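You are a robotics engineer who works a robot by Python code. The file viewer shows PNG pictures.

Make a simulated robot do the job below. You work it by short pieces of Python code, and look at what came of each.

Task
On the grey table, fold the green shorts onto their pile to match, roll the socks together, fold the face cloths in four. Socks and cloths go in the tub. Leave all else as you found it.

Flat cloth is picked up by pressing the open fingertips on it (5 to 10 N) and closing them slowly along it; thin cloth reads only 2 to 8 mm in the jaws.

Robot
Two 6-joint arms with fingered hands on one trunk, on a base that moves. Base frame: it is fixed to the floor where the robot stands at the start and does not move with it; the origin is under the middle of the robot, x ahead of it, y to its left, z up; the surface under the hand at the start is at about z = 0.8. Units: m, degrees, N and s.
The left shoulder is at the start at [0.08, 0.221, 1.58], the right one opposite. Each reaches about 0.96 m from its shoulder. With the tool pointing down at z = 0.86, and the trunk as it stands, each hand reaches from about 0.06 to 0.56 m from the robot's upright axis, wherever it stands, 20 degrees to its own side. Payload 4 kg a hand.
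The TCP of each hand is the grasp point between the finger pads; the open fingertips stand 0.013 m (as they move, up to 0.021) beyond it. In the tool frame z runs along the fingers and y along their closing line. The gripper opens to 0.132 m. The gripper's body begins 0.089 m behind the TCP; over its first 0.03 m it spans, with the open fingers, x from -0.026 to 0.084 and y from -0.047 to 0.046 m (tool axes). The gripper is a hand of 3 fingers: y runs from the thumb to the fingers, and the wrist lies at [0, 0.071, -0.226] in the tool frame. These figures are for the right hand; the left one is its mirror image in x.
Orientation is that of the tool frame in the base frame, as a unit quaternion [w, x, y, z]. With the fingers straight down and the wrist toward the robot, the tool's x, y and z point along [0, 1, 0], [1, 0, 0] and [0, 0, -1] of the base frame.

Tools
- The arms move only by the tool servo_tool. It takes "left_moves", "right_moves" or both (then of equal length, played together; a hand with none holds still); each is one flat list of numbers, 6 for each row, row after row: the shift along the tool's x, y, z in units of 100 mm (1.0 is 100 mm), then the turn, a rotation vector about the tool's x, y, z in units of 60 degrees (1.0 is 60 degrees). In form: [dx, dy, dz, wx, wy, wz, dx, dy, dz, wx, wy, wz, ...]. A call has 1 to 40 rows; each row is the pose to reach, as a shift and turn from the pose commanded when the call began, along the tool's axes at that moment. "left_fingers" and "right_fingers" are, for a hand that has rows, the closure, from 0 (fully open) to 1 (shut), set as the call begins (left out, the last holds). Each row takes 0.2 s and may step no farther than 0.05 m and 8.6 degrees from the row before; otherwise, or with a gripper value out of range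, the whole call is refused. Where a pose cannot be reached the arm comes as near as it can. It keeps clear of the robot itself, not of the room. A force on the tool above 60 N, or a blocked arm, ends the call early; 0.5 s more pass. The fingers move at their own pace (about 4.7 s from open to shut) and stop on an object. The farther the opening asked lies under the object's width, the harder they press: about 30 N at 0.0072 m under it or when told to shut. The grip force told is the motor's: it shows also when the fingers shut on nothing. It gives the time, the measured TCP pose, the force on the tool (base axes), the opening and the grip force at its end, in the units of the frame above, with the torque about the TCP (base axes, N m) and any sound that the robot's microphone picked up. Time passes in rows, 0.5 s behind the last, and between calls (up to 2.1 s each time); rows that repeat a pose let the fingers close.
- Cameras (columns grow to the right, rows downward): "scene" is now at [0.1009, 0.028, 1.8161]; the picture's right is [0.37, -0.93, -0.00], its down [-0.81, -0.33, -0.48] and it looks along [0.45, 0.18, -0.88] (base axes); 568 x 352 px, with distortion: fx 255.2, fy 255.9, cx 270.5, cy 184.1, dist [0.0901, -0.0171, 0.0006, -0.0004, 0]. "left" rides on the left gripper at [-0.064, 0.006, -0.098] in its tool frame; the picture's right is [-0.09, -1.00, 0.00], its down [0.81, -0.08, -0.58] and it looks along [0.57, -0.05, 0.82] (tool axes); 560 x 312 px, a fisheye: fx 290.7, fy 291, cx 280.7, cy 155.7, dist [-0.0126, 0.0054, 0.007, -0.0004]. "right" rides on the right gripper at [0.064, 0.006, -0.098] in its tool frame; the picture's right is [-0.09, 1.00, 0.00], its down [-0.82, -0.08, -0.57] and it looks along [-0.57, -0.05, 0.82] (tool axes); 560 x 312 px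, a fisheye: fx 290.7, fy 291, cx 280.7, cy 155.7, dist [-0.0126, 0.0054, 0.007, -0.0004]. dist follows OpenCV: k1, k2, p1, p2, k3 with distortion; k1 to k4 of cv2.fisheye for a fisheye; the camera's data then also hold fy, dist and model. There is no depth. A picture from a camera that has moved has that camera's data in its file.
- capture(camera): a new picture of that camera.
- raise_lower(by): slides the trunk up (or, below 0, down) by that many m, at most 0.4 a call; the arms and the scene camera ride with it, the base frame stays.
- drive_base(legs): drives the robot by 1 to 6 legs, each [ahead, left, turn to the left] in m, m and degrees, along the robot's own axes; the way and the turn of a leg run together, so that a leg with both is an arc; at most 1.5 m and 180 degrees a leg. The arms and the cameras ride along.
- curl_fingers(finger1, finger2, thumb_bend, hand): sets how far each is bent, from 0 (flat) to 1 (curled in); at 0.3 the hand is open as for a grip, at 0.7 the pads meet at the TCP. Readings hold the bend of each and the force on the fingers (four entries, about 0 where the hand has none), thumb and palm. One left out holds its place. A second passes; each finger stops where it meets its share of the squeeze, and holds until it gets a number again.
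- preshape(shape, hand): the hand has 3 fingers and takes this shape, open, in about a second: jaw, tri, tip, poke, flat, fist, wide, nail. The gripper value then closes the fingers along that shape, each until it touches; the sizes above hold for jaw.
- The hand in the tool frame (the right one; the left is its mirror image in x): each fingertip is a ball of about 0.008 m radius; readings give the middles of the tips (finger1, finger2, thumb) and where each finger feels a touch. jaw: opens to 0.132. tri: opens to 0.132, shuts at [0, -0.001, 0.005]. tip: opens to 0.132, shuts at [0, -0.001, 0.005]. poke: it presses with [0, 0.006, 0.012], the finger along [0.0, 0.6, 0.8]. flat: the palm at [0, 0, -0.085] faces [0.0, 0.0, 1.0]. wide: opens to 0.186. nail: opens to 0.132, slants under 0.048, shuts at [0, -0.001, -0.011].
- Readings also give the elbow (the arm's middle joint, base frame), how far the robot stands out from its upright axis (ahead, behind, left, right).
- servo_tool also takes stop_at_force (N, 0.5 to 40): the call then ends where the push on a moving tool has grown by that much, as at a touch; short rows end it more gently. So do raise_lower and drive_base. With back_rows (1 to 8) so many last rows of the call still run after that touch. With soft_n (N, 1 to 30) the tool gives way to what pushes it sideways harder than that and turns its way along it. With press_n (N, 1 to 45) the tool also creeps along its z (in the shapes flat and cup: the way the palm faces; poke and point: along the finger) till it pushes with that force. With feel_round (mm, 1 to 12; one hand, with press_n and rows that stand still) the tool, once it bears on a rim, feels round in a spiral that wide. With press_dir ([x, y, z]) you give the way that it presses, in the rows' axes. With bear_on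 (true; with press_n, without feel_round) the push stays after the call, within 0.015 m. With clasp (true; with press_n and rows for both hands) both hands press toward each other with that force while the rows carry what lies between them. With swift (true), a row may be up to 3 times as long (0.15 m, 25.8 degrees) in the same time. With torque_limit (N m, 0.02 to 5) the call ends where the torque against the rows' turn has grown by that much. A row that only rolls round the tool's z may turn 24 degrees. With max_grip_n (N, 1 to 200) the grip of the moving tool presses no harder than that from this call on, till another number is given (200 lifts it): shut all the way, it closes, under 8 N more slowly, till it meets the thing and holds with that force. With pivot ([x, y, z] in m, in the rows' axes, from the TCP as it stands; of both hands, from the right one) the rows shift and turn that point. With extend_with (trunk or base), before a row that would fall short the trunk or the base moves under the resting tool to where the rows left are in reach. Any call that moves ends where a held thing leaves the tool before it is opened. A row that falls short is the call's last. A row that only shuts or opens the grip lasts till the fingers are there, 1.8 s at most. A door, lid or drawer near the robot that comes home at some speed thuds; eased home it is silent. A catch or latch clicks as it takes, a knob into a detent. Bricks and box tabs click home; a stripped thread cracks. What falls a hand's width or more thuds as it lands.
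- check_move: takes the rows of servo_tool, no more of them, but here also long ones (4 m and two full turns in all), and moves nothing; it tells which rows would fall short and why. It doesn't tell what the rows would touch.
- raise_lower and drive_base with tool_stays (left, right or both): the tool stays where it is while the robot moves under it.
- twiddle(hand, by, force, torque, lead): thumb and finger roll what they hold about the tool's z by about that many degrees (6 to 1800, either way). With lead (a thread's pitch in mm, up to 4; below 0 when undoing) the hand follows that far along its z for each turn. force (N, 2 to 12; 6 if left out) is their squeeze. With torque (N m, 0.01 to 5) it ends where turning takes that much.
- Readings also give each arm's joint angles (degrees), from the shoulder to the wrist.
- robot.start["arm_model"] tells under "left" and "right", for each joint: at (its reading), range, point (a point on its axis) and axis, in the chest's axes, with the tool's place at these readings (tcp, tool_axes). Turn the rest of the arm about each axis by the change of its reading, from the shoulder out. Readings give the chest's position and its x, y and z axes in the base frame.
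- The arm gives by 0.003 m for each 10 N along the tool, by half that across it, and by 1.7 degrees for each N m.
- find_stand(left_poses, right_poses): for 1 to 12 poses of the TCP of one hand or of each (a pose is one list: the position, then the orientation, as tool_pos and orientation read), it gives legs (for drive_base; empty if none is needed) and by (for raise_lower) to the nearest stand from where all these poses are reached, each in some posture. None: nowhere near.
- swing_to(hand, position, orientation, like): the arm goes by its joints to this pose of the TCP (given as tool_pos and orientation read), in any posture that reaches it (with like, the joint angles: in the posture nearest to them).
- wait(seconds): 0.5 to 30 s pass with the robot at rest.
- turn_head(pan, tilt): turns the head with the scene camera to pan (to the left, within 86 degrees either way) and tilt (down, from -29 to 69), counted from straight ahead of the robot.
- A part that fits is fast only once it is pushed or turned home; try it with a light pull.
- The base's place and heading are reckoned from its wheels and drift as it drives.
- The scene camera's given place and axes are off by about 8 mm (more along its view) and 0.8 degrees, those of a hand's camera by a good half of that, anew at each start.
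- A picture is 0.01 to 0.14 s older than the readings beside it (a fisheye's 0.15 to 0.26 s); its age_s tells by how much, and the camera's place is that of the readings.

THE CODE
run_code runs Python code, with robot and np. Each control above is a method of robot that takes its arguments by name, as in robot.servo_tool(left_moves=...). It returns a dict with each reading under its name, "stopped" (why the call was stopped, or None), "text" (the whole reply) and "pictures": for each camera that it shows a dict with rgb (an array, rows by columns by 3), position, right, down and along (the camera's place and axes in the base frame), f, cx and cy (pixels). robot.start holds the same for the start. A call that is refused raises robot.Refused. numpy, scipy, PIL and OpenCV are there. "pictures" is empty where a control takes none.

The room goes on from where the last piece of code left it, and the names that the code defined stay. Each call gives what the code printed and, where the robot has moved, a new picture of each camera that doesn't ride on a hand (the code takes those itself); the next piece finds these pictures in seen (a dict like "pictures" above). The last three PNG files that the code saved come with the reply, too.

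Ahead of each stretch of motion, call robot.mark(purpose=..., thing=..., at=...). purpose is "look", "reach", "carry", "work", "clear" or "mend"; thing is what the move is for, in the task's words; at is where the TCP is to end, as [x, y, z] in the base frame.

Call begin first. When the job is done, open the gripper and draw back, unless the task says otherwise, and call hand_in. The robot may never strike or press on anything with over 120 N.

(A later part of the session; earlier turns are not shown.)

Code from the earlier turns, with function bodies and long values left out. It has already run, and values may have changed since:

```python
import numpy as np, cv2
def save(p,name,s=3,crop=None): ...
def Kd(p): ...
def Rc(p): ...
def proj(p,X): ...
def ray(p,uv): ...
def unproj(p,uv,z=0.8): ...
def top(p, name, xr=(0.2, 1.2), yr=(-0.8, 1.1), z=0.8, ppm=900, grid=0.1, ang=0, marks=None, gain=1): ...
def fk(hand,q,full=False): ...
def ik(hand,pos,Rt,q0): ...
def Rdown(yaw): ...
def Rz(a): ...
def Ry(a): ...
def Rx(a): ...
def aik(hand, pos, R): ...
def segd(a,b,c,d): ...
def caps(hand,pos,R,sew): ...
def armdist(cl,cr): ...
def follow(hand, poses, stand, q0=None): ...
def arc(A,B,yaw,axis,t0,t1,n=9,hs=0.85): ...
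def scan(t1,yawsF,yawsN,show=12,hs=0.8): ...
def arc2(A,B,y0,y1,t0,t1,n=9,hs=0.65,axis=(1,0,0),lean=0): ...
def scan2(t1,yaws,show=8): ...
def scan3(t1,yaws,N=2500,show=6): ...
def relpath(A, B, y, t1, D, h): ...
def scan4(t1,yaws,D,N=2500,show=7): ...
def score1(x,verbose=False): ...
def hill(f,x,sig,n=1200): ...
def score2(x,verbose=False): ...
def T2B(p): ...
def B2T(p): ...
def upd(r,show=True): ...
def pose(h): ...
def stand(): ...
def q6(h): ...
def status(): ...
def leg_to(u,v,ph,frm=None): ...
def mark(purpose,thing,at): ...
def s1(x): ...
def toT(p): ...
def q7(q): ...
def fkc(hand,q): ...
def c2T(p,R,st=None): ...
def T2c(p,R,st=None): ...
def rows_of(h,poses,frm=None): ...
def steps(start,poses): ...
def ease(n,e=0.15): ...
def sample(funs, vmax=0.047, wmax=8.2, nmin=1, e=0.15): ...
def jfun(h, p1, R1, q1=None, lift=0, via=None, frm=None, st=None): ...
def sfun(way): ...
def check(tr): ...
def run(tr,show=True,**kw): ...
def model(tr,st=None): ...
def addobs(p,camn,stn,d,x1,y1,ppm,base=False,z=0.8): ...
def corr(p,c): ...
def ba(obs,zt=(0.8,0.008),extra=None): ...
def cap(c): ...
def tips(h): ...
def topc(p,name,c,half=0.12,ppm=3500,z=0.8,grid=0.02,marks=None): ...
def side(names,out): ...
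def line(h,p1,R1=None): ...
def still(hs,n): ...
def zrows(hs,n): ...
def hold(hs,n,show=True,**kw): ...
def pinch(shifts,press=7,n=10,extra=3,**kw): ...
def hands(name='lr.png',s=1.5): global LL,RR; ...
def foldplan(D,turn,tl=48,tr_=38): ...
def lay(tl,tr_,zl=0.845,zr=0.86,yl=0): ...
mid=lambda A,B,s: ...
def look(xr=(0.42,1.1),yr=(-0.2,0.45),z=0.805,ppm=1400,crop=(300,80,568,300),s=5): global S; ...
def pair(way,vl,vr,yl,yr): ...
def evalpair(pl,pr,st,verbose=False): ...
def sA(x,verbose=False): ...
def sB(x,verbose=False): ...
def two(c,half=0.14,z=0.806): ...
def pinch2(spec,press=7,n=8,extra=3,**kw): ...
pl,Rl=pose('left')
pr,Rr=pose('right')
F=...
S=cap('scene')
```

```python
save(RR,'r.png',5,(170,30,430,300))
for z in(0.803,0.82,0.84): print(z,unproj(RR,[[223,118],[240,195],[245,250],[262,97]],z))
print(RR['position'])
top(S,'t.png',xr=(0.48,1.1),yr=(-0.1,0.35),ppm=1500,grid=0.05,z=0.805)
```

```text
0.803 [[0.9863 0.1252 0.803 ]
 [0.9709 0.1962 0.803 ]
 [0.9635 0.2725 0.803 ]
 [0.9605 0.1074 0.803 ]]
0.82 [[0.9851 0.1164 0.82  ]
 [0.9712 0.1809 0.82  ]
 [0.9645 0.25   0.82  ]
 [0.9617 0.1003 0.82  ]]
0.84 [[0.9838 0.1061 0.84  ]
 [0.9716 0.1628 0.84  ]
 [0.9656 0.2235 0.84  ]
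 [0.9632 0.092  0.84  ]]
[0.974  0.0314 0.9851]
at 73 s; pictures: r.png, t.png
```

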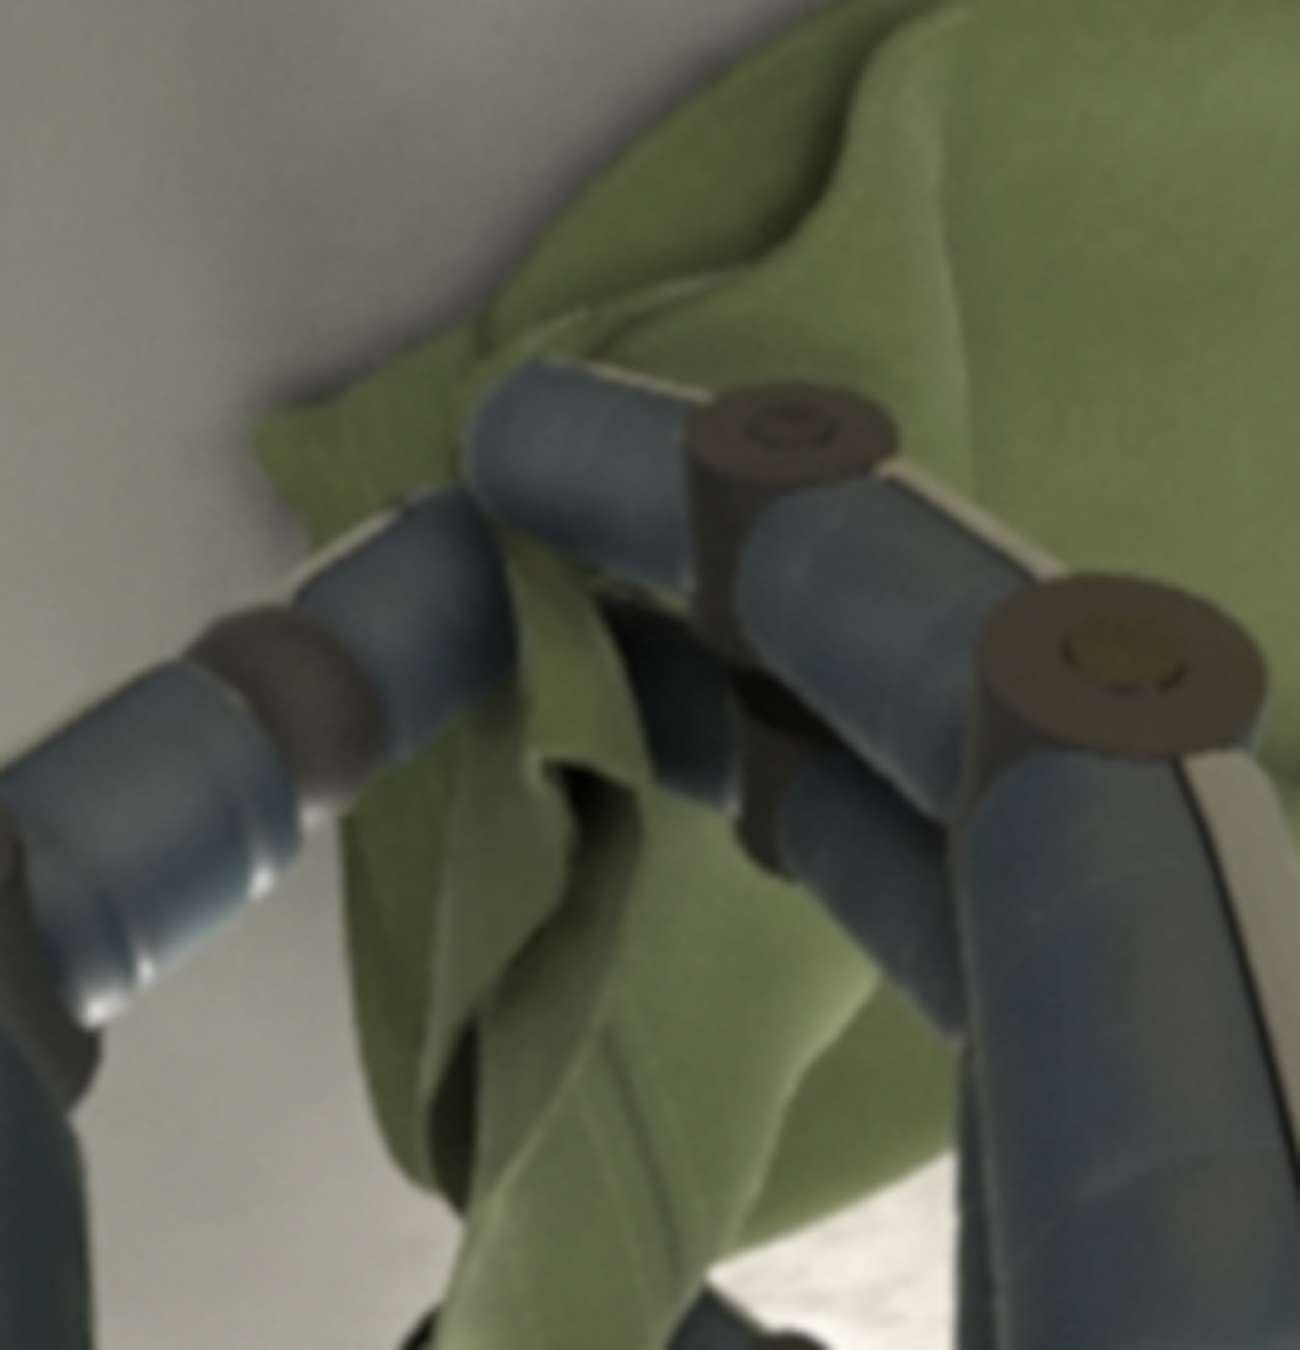

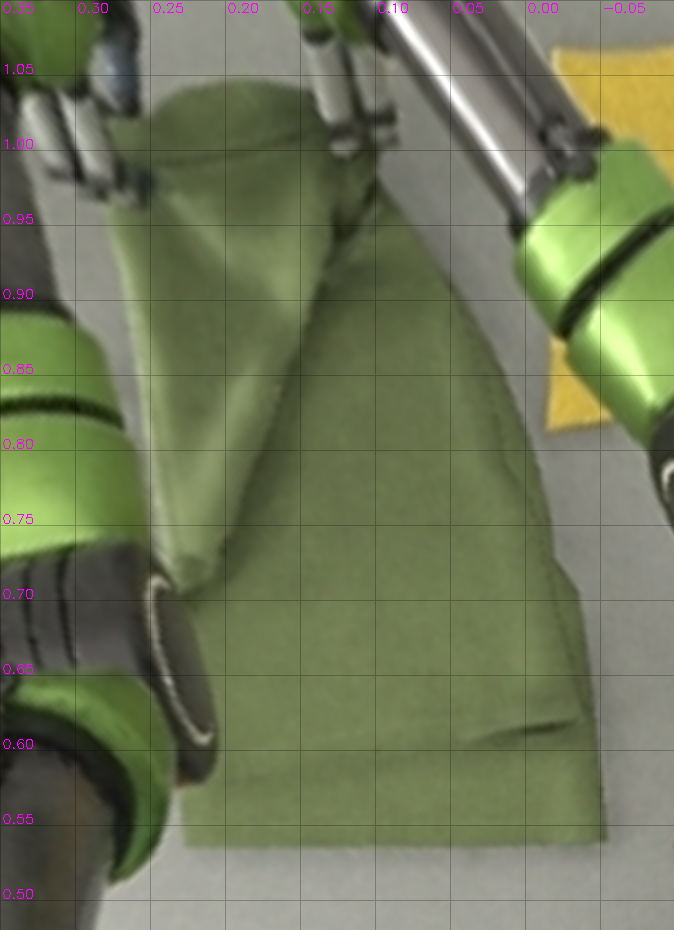

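```python
pl,Rl=pose('left');pr,Rr=pose('right')
Rr2=Ry(1)@Rdown(190)
F={'left':line('left',pl+[0,0.0,-0.008],Rx(-14)@Rl),'right':sfun([(pr,Rr),([0.945,0.112,0.87],mid(Rr,Rr2,.5)),([0.948,0.128,0.84],Rr2)])}
tr=sample(F,vmax=0.02);model(tr);r=check(tr)
if 'every row' in r['text']:
    mark('mend','green shorts',[0.972,0.132,0.84])
    run(tr,show=False)
    p0,R0_=pose('right')
    run({'right':[(p0+np.array([0.025,0.004,0])*min(1,(i+1)/9),R0_) for i in range(10)]},right_fingers=0.57)
    hands();two([0.96,0.16],0.1,z=0.815)
```

```text
left 4 margin 18.3 (array([ -8.,  39.,  50.,  18., -65., 150.]), array([ -5.,  42.,  57.,  31., -65., 154.])) zmin 0.875
right 4 margin 23.0 (array([ -22.,   34.,   55.,  -23.,  -68., -149.]), array([ -19.,   36.,   65.,  -18.,  -59., -141.])) zmin 0.84
armdist 0.037
check: every row is in reach
left fingertips at the last pose, as now bent (base frame): [[0.859, 0.429, 0.87], [0.858, 0.406, 0.874], [0.879, 0.417, 0.873]]
right fingertips at the last pose, as now bent (base frame): [[0.905, 0.302, 0.835], [0.894, 0.323, 0.835], [0.91, 0.317, 0.837]]
4 rows; ["left joints allow a turn about the tool's z of: [40.0, -10.0]", "right joints allow a turn about the tool's z of: [50.0, -20.0]"]
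t 76.6 stopped None stand [ 0.2974 -0.1096 21.5     1.3804]
left p [0.9305, 0.2377, 0.8755] z [-0.08 -0.23 -0.97] yaw 168.0 F [0.6, -0.3, 0.2] w 0.0118 g 30.5 ff [0.0, 0.0, 0.1, 0.0, 0.0, 0.1] q [ -5  39  54  30 -66 151]
right p [0.9733, 0.1314, 0.8391] z [-0.01  0.   -1.  ] yaw -170.2 F [-0.4, 0.1, 0.5] w 0.0568 g 0.2 ff [0.0, 0.0, 0.1, 0.0, 0.2, 0.0] q [ -20   38   51  -24  -57 -141]
10 rows; ["right joints allow a turn about the tool's z of: [40.0, -20.0]"]
at 77 s; pictures: scene, lr.png, ab.png
```

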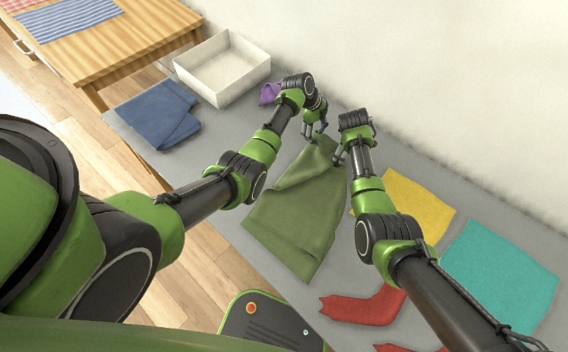

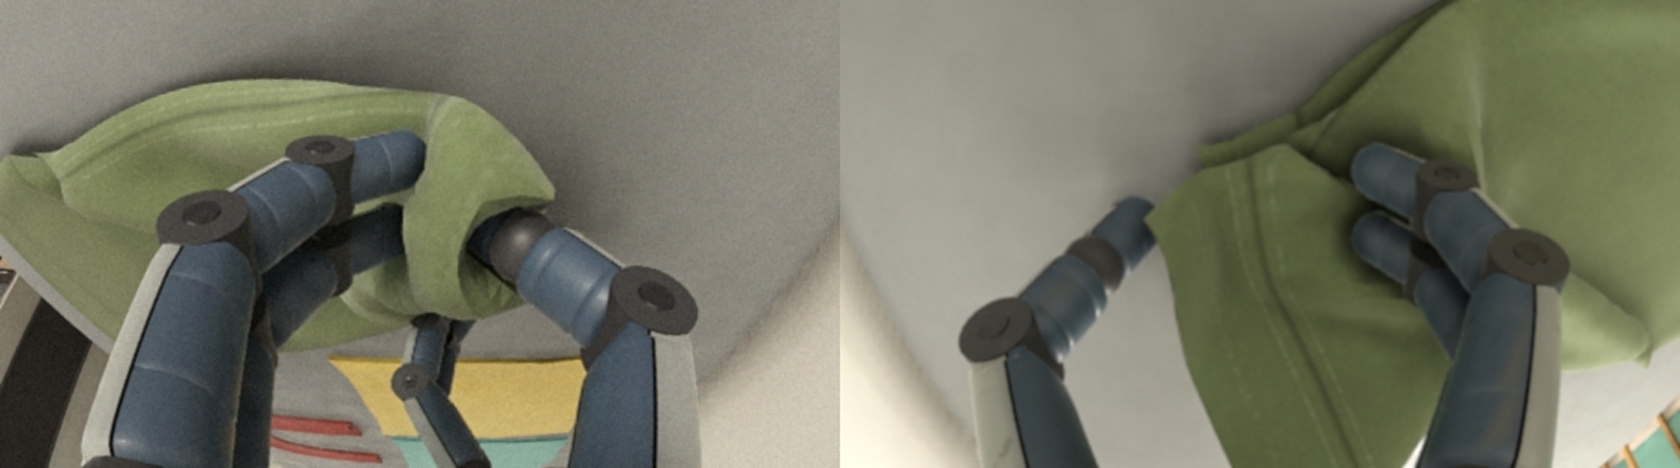

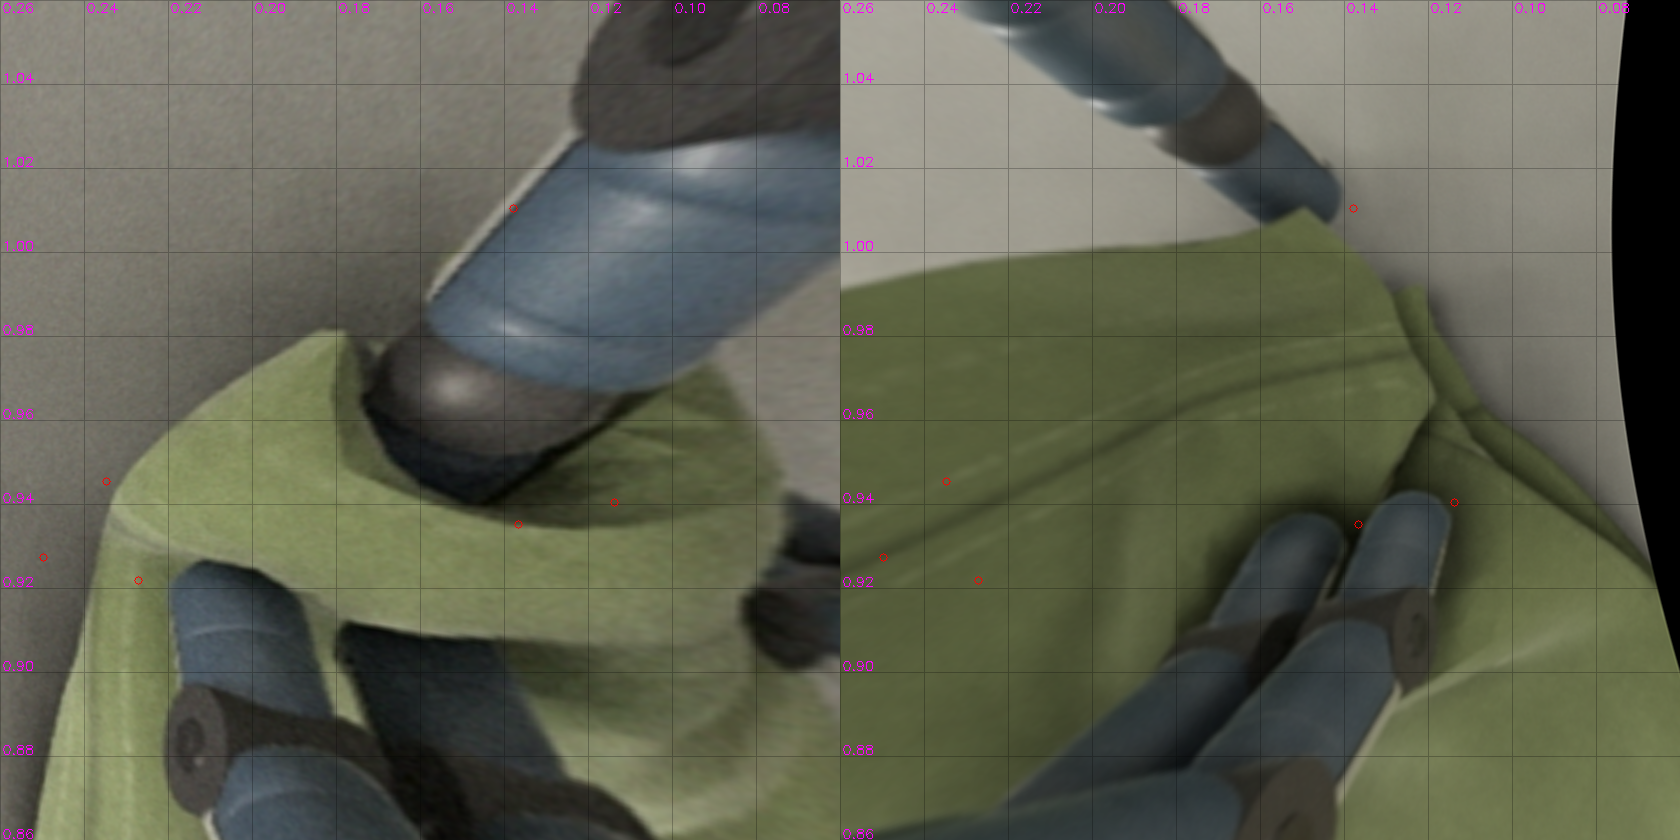

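```python
Rr3=Ry(8)@Rdown(190)
mark('mend','green shorts',[0.972,0.14,0.818])
run(sample({'right':line('right',[0.974,0.139,0.824],Rr3)},vmax=0.012),show=False)
hold(['right'],5,press_n=5);print(tips('right'))
hands();save(RR,'r.png',5,(150,50,430,300))
```

```text
2 rows; ["right joints allow a turn about the tool's z of: [10.0, -20.0]"]
t 79.2 stopped None stand [ 0.2974 -0.1096 21.5     1.3804]
left p [0.9304, 0.2377, 0.8753] z [-0.08 -0.23 -0.97] yaw 168.0 F [0.2, 0.1, -0.5] w 0.0118 g 30.2 ff [0.0, 0.1, 0.0, 0.1, 0.0, 0.0] q [ -5  39  54  30 -66 151]
right p [0.9747, 0.1404, 0.8194] z [-0.14 -0.   -0.99] yaw -170.0 F [0.3, 0.3, 1.7] w 0.0566 g 0.0 ff [0.1, 0.0, 0.0, 0.0, 0.8, 0.1] q [ -19   48   30  -19  -51 -140]
[[0.9413 0.1227 0.8188]
 [0.937  0.1465 0.8202]
 [1.0097 0.1464 0.8098]]
at 79 s; pictures: scene, lr.png, r.png
```

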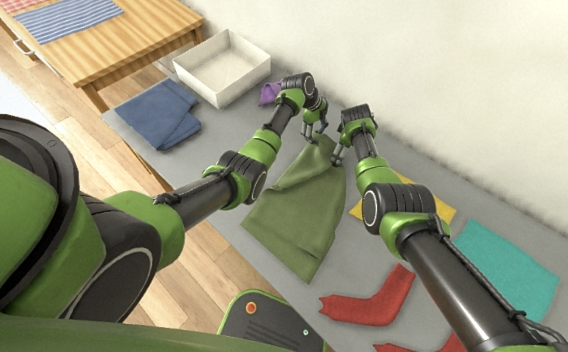

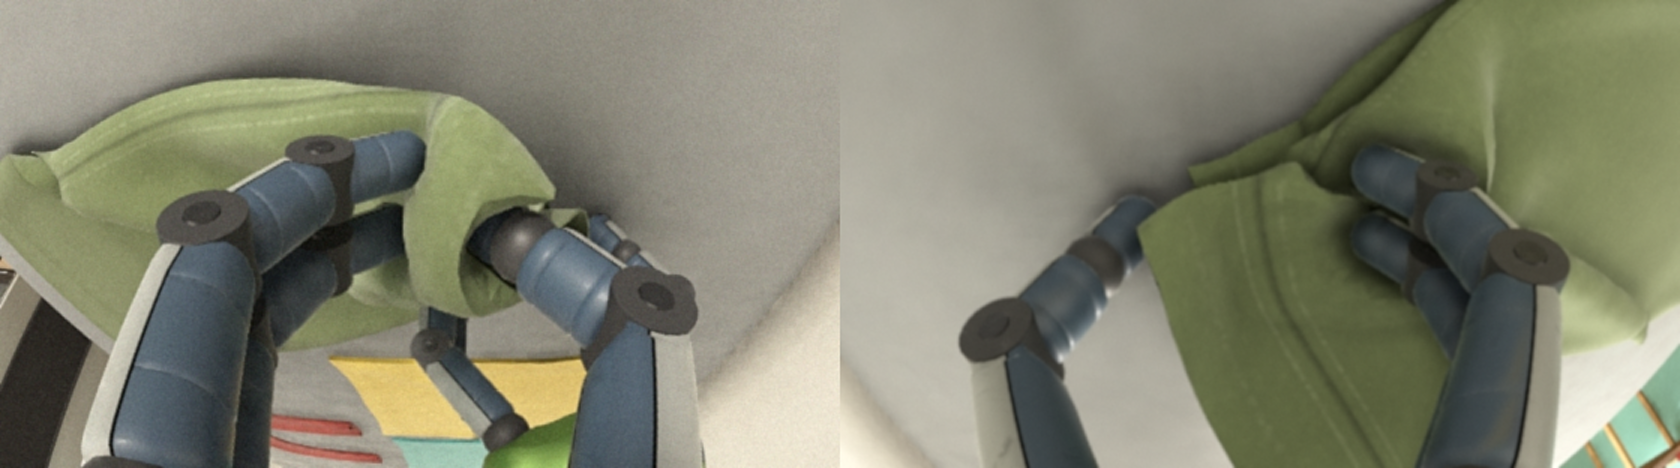

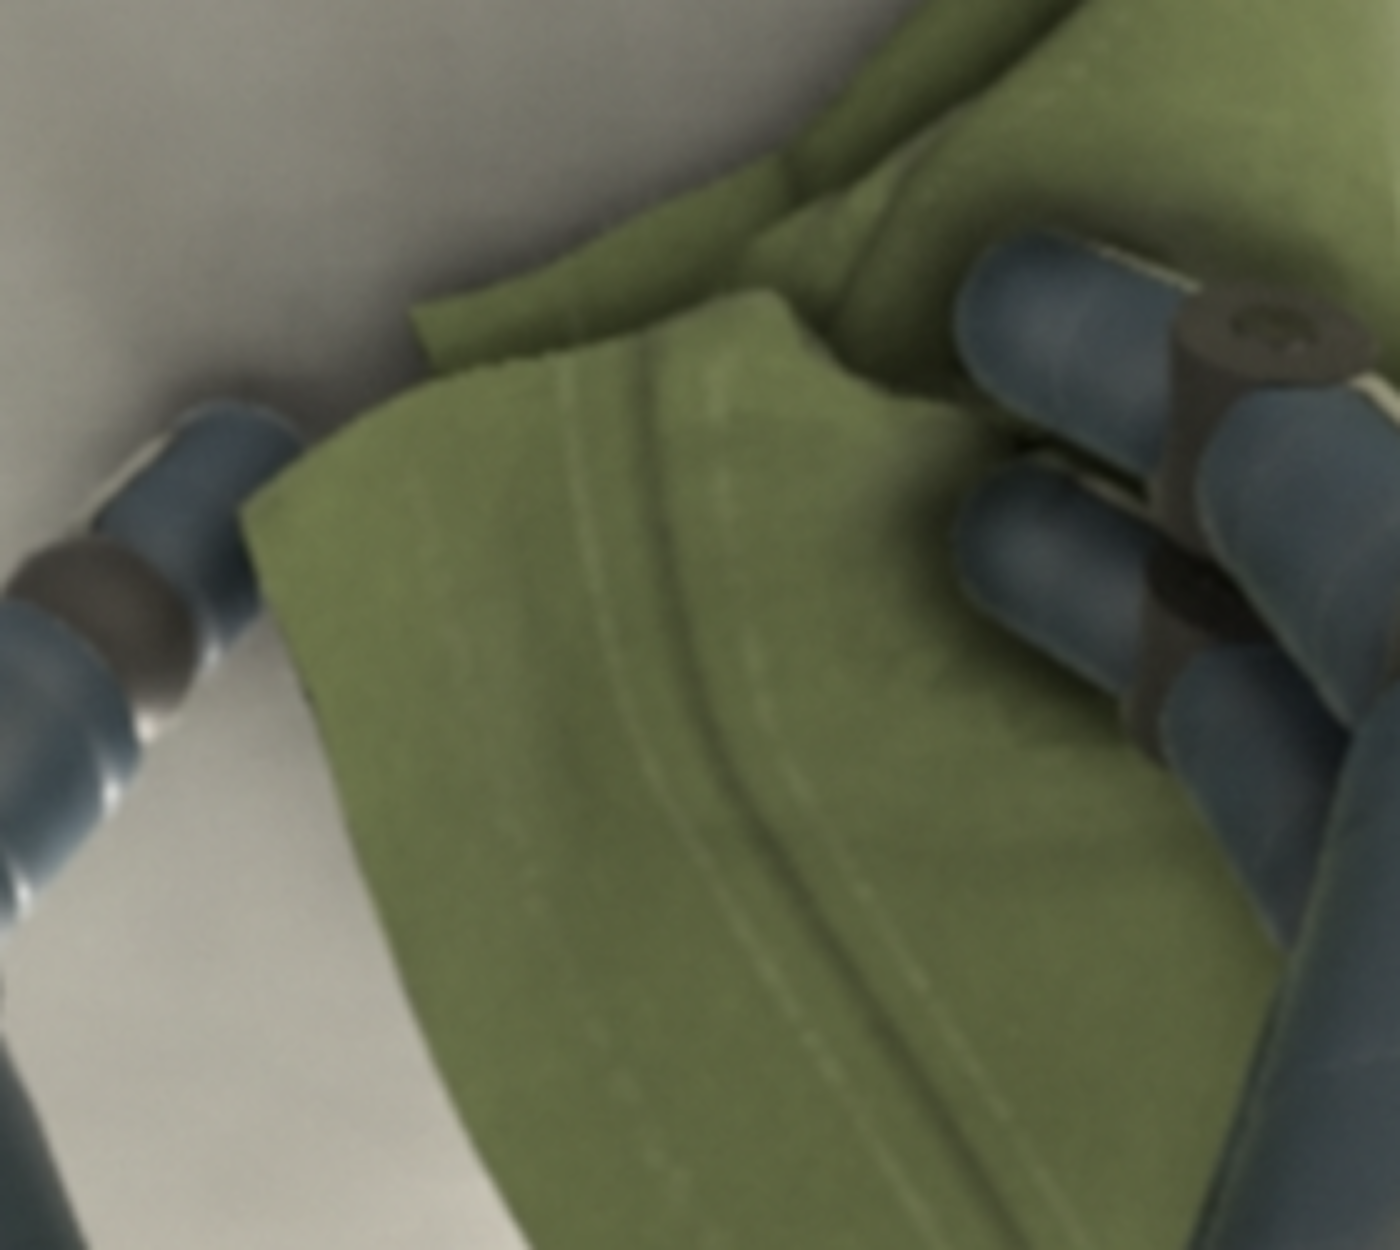

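```python
p0,R0_=pose('right')
d=np.array([-np.cos(np.radians(10)),-np.sin(np.radians(10)),0])
tr={'right':[(p0+(0.024*d+[0,0,-0.0055])*min(1,(i+1)/9)+[0,0,-0.001],R0_) for i in range(12)]}
mark('mend','green shorts',p0+0.024*d)
run(tr,right_fingers=1.0,press_n=5);print(tips('right'))
hands();save(RR,'r.png',5,(150,50,430,300))
```

```text
t 82.2 stopped None stand [ 0.2974 -0.1096 21.5     1.3804]
left p [0.9303, 0.2376, 0.8755] z [-0.08 -0.23 -0.97] yaw 168.0 F [0.1, -0.1, -1.0] w 0.0118 g 29.7 ff [0.1, 0.0, 0.0, 0.0, 0.0, 0.1] q [ -5  40  54  30 -66 151]
right p [0.9506, 0.1361, 0.8176] z [-0.14 -0.   -0.99] yaw -169.8 F [-0.7, 0.0, 5.2] w 0.0057 g 30.5 ff [0.0, 0.0, 0.0, 0.1, 0.0, 0.0] q [ -20   41   43  -18  -57 -141]
12 rows; ["right joints allow a turn about the tool's z of: [30.0, -20.0]"]
[[0.9489 0.1229 0.8139]
 [0.9452 0.147  0.8128]
 [0.9666 0.1387 0.8125]]
at 83 s; pictures: scene, lr.png, r.png
```

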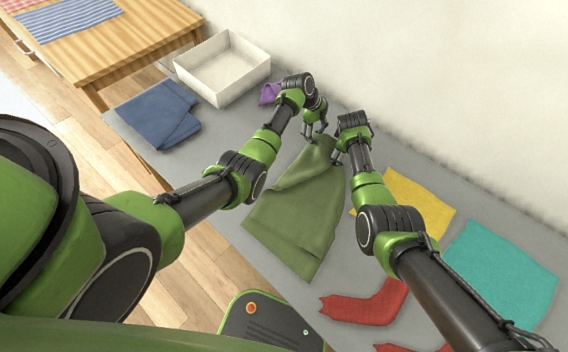

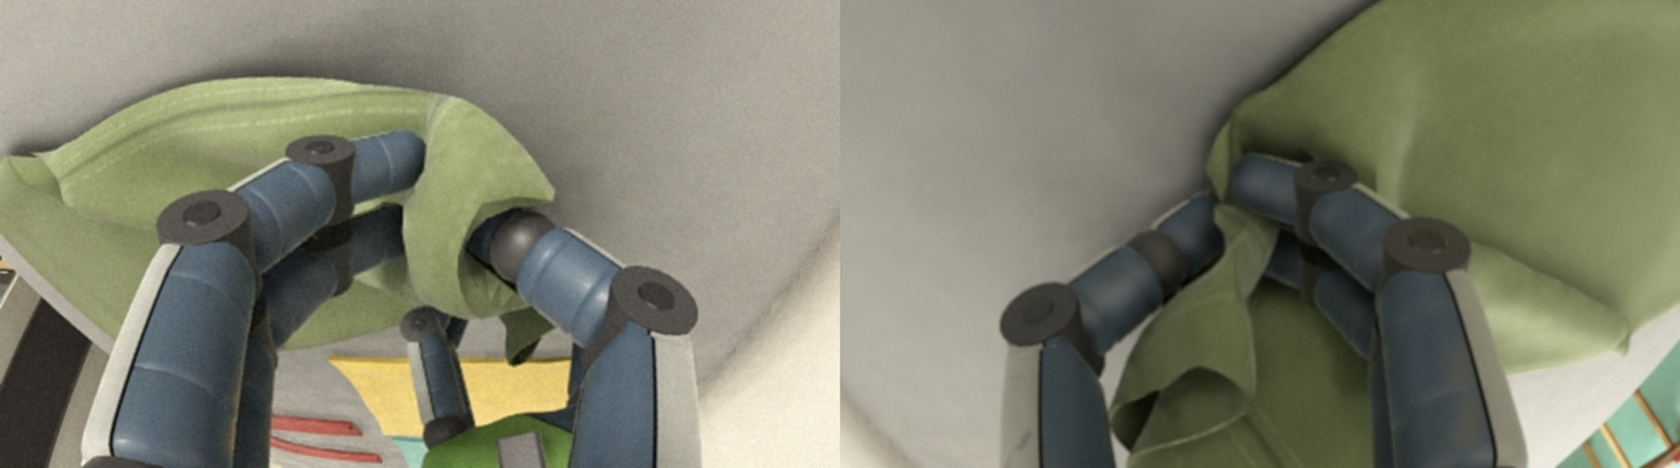

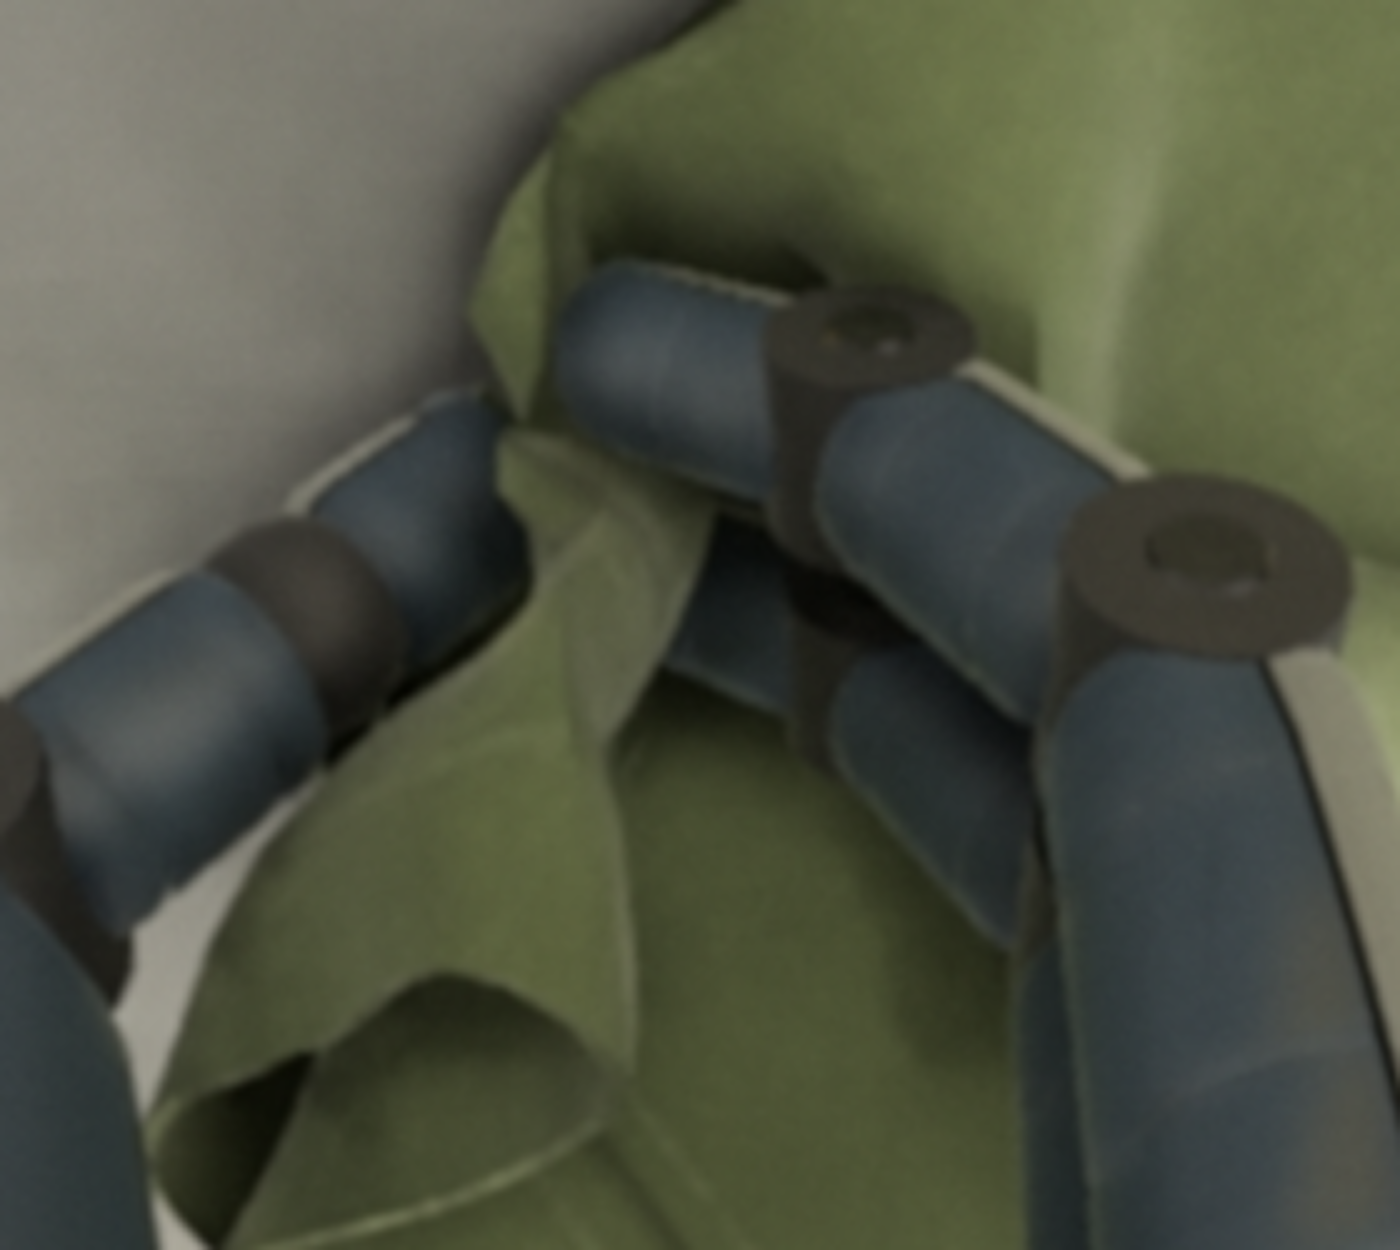

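```python
pl,Rl=pose('left');pr,Rr=pose('right')
RLh=Rdown(170);RRh=Rdown(186)
F={'left':sfun([(pl,Rl),([0.925,0.24,0.895],Rl),([0.875,0.24,0.955],mid(Rl,RLh,.6)),([0.80,0.24,1.04],RLh)]),
   'right':sfun([(pr,Rr),([0.94,0.12,0.87],Rr),([0.885,0.108,0.95],mid(Rr,RRh,.6)),([0.805,0.105,1.04],RRh)])}
tr=sample(F,vmax=0.03);model(tr);r=check(tr)
if 'every row' in r['text']:
    mark('carry','green shorts',[0.80,0.24,1.04])
    run(tr);hands();S=cap('scene');save(S,'s.png',6,(180,70,420,300))
```

```text
left 10 margin 10.7 (array([ -5.,  24.,  51.,  17., -97., 150.]), array([ -4.,  41., 110.,  30., -65., 161.])) zmin 0.879
right 10 margin 13.6 (array([ -32.,   27.,   45.,  -29., -101., -146.]), array([ -20.,   41.,  106.,  -16.,  -59., -143.])) zmin 0.834
armdist 0.035
check: every row is in reach
left fingertips at the last pose, as now bent (base frame): [[0.731, 0.407, 1.037], [0.731, 0.383, 1.036], [0.752, 0.395, 1.038]]
right fingertips at the last pose, as now bent (base frame): [[0.77, 0.25, 1.034], [0.761, 0.273, 1.034], [0.782, 0.267, 1.036]]
t 85.2 stopped None stand [ 0.2974 -0.1096 21.5     1.3804]
left p [0.8005, 0.2406, 1.0398] z [-0.   -0.01 -1.  ] yaw 170.0 F [1.0, -0.9, -1.1] w 0.0118 g 30.6 ff [0.0, 0.1, 0.0, 0.0, 0.0, 0.0] q [ -5  24 111  17 -98 162]
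right p [0.8037, 0.1046, 1.0377] z [ 0. -0. -1.] yaw -174.1 F [0.2, 0.5, -0.2] w 0.0059 g 30.0 ff [0.0, 0.1, 0.1, 0.0, 0.1, 0.0] q [ -33   26  108  -30 -102 -146]
10 rows; ["left joints allow a turn about the tool's z of: [50.0, -10.0]", "right joints allow a turn about the tool's z of: [30.0, -30.0]"]
at 86 s; pictures: scene, lr.png, s.png
```

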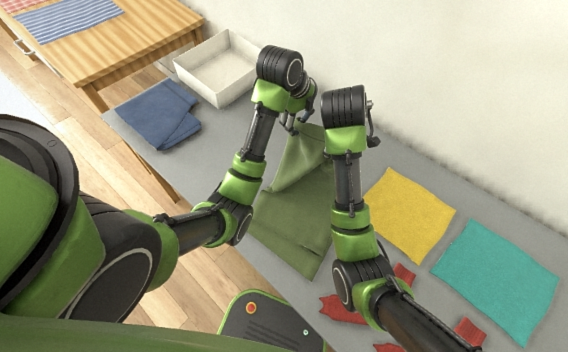

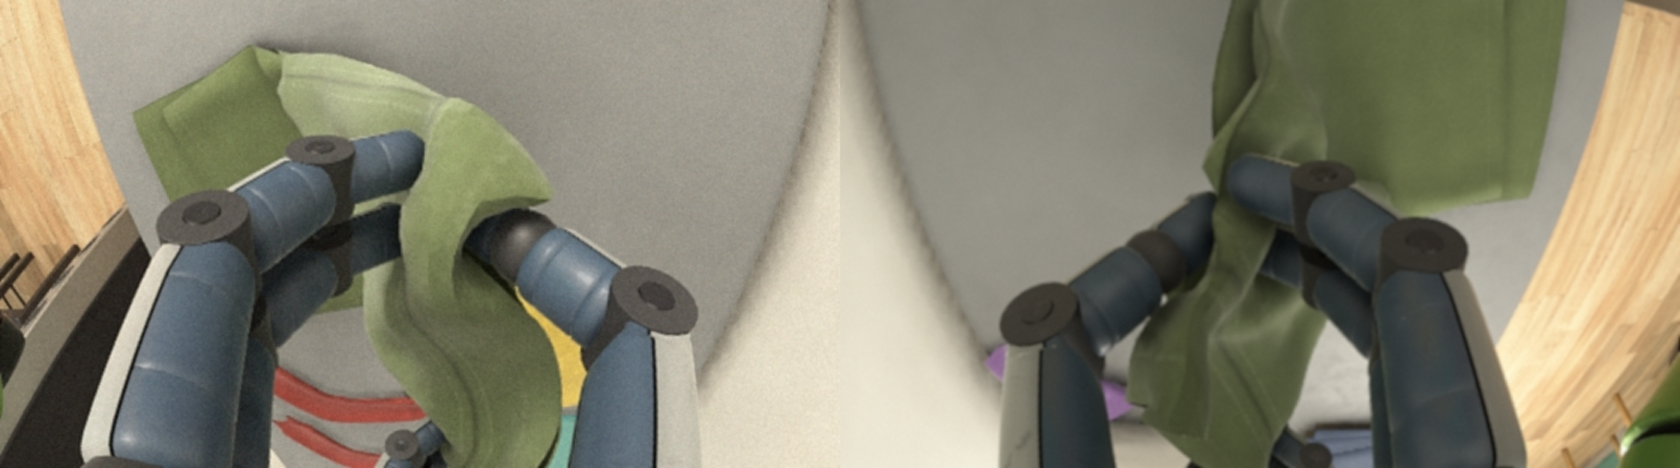

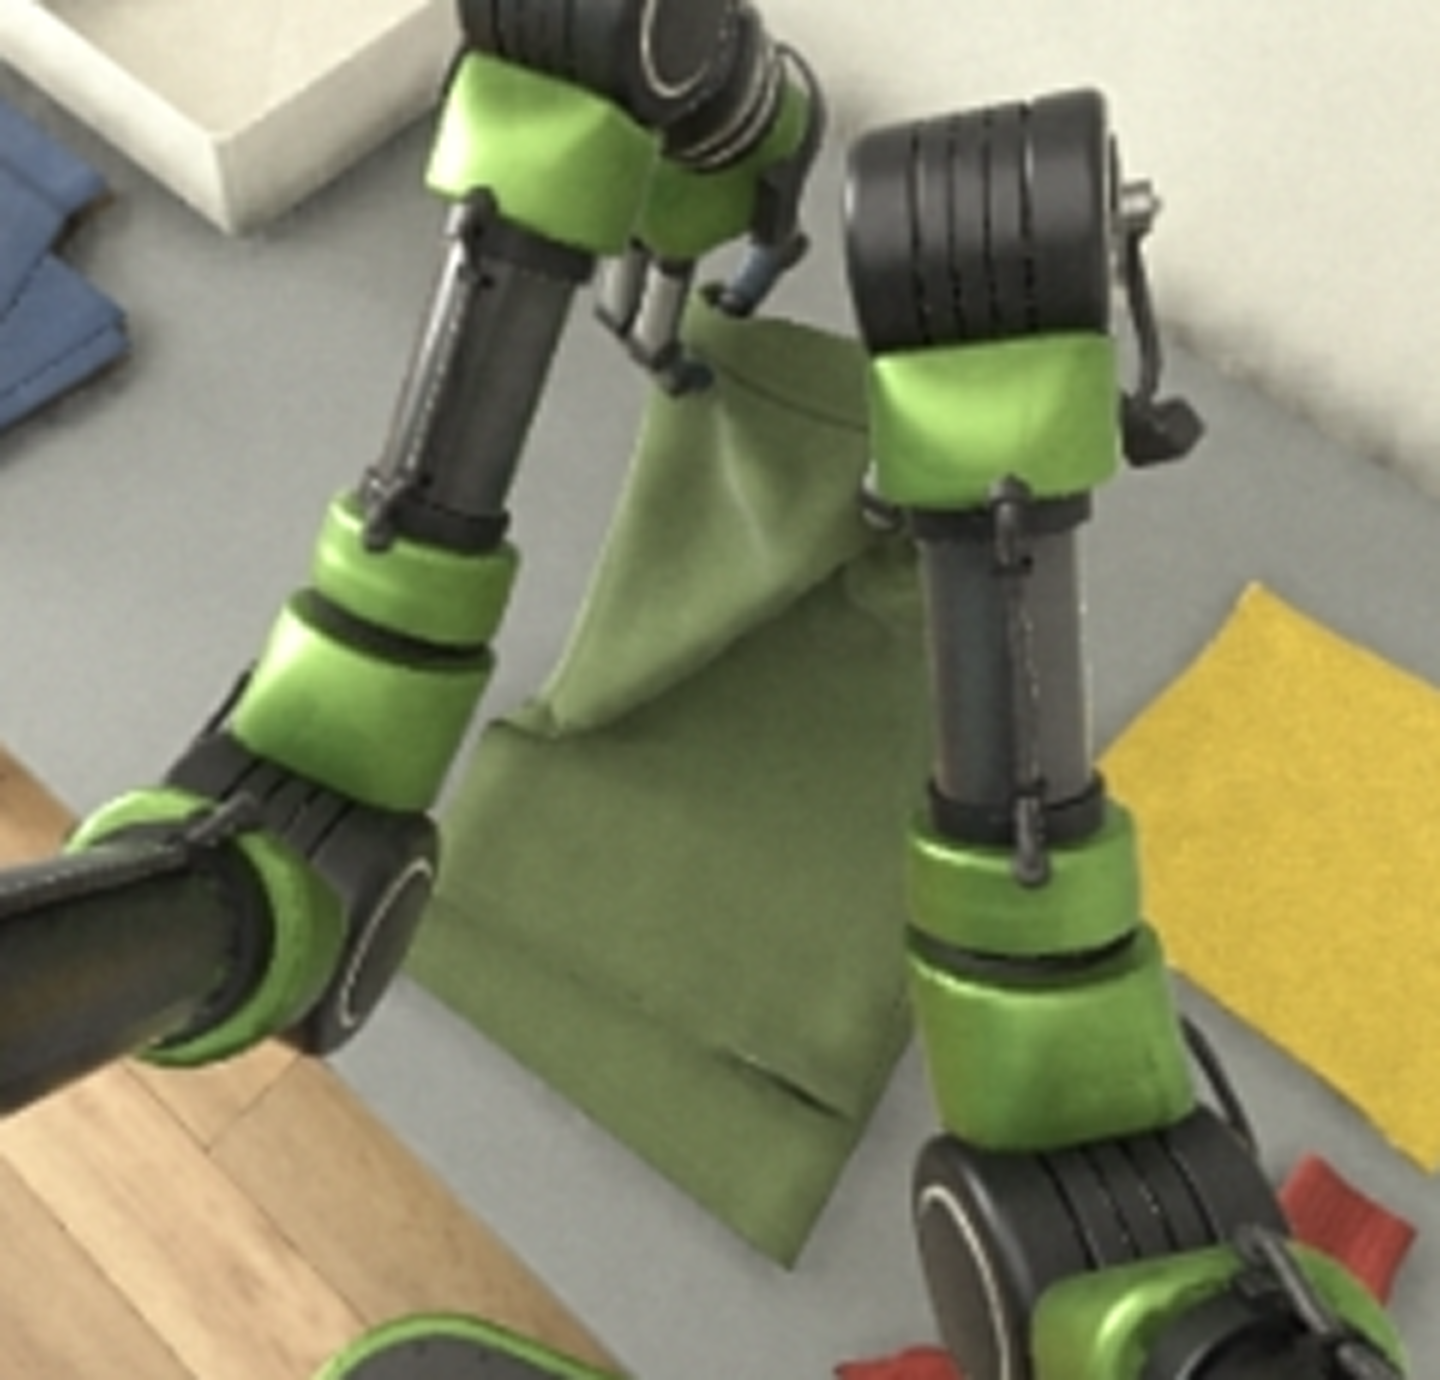

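```python
mark('carry','green shorts',[0.80,0.24,1.29])
upd(robot.raise_lower(by=0.19),False)
pl,Rl=pose('left');pr,Rr=pose('right')
tr=sample({'left':line('left',pl+[0.0,0.002,0.055],Ry(-12)@Rl),'right':line('right',pr+[-0.003,-0.003,0.055],Ry(-12)@Rr)},vmax=0.02);model(tr);r=check(tr)
if 'every row' in r['text']:
    run(tr)
hands();S=cap('scene');save(S,'s.png',6,(180,70,420,300))
```

```text
left 3 margin 10.3 (array([ -4.,  23., 113.,  18., -96., 161.]), array([ -3.,  24., 120.,  21., -94., 162.])) zmin 1.247
right 3 margin 14.0 (array([ -37.,   26.,  108.,  -40., -101., -150.]), array([ -34.,   26.,  113.,  -33., -100., -147.])) zmin 1.245
armdist 0.038
check: every row is in reach
left fingertips at the last pose, as now bent (base frame): [[0.731, 0.409, 1.281], [0.731, 0.385, 1.279], [0.751, 0.397, 1.286]]
right fingertips at the last pose, as now bent (base frame): [[0.768, 0.247, 1.279], [0.76, 0.269, 1.278], [0.779, 0.263, 1.284]]
t 90.2 stopped None stand [ 0.2974 -0.1096 21.5     1.5697]
left p [0.8004, 0.2425, 1.2846] z [ 0.2  -0.   -0.98] yaw 169.7 F [2.0, -2.4, -0.3] w 0.0118 g 29.4 ff [0.0, 0.1, 0.1, 0.0, 0.0, 0.0] q [ -3  23 121  21 -95 162]
right p [0.8013, 0.1018, 1.2821] z [ 0.2   0.   -0.98] yaw -173.8 F [0.1, 1.9, -2.2] w 0.0059 g 30.4 ff [0.0, 0.1, 0.0, 0.0, 0.1, 0.0] q [ -37   26  115  -40 -101 -150]
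3 rows; ["left joints allow a turn about the tool's z of: [50.0, -10.0]", "right joints allow a turn about the tool's z of: [30.0, -20.0]"]
at 92 s; pictures: scene, lr.png, s.png
```

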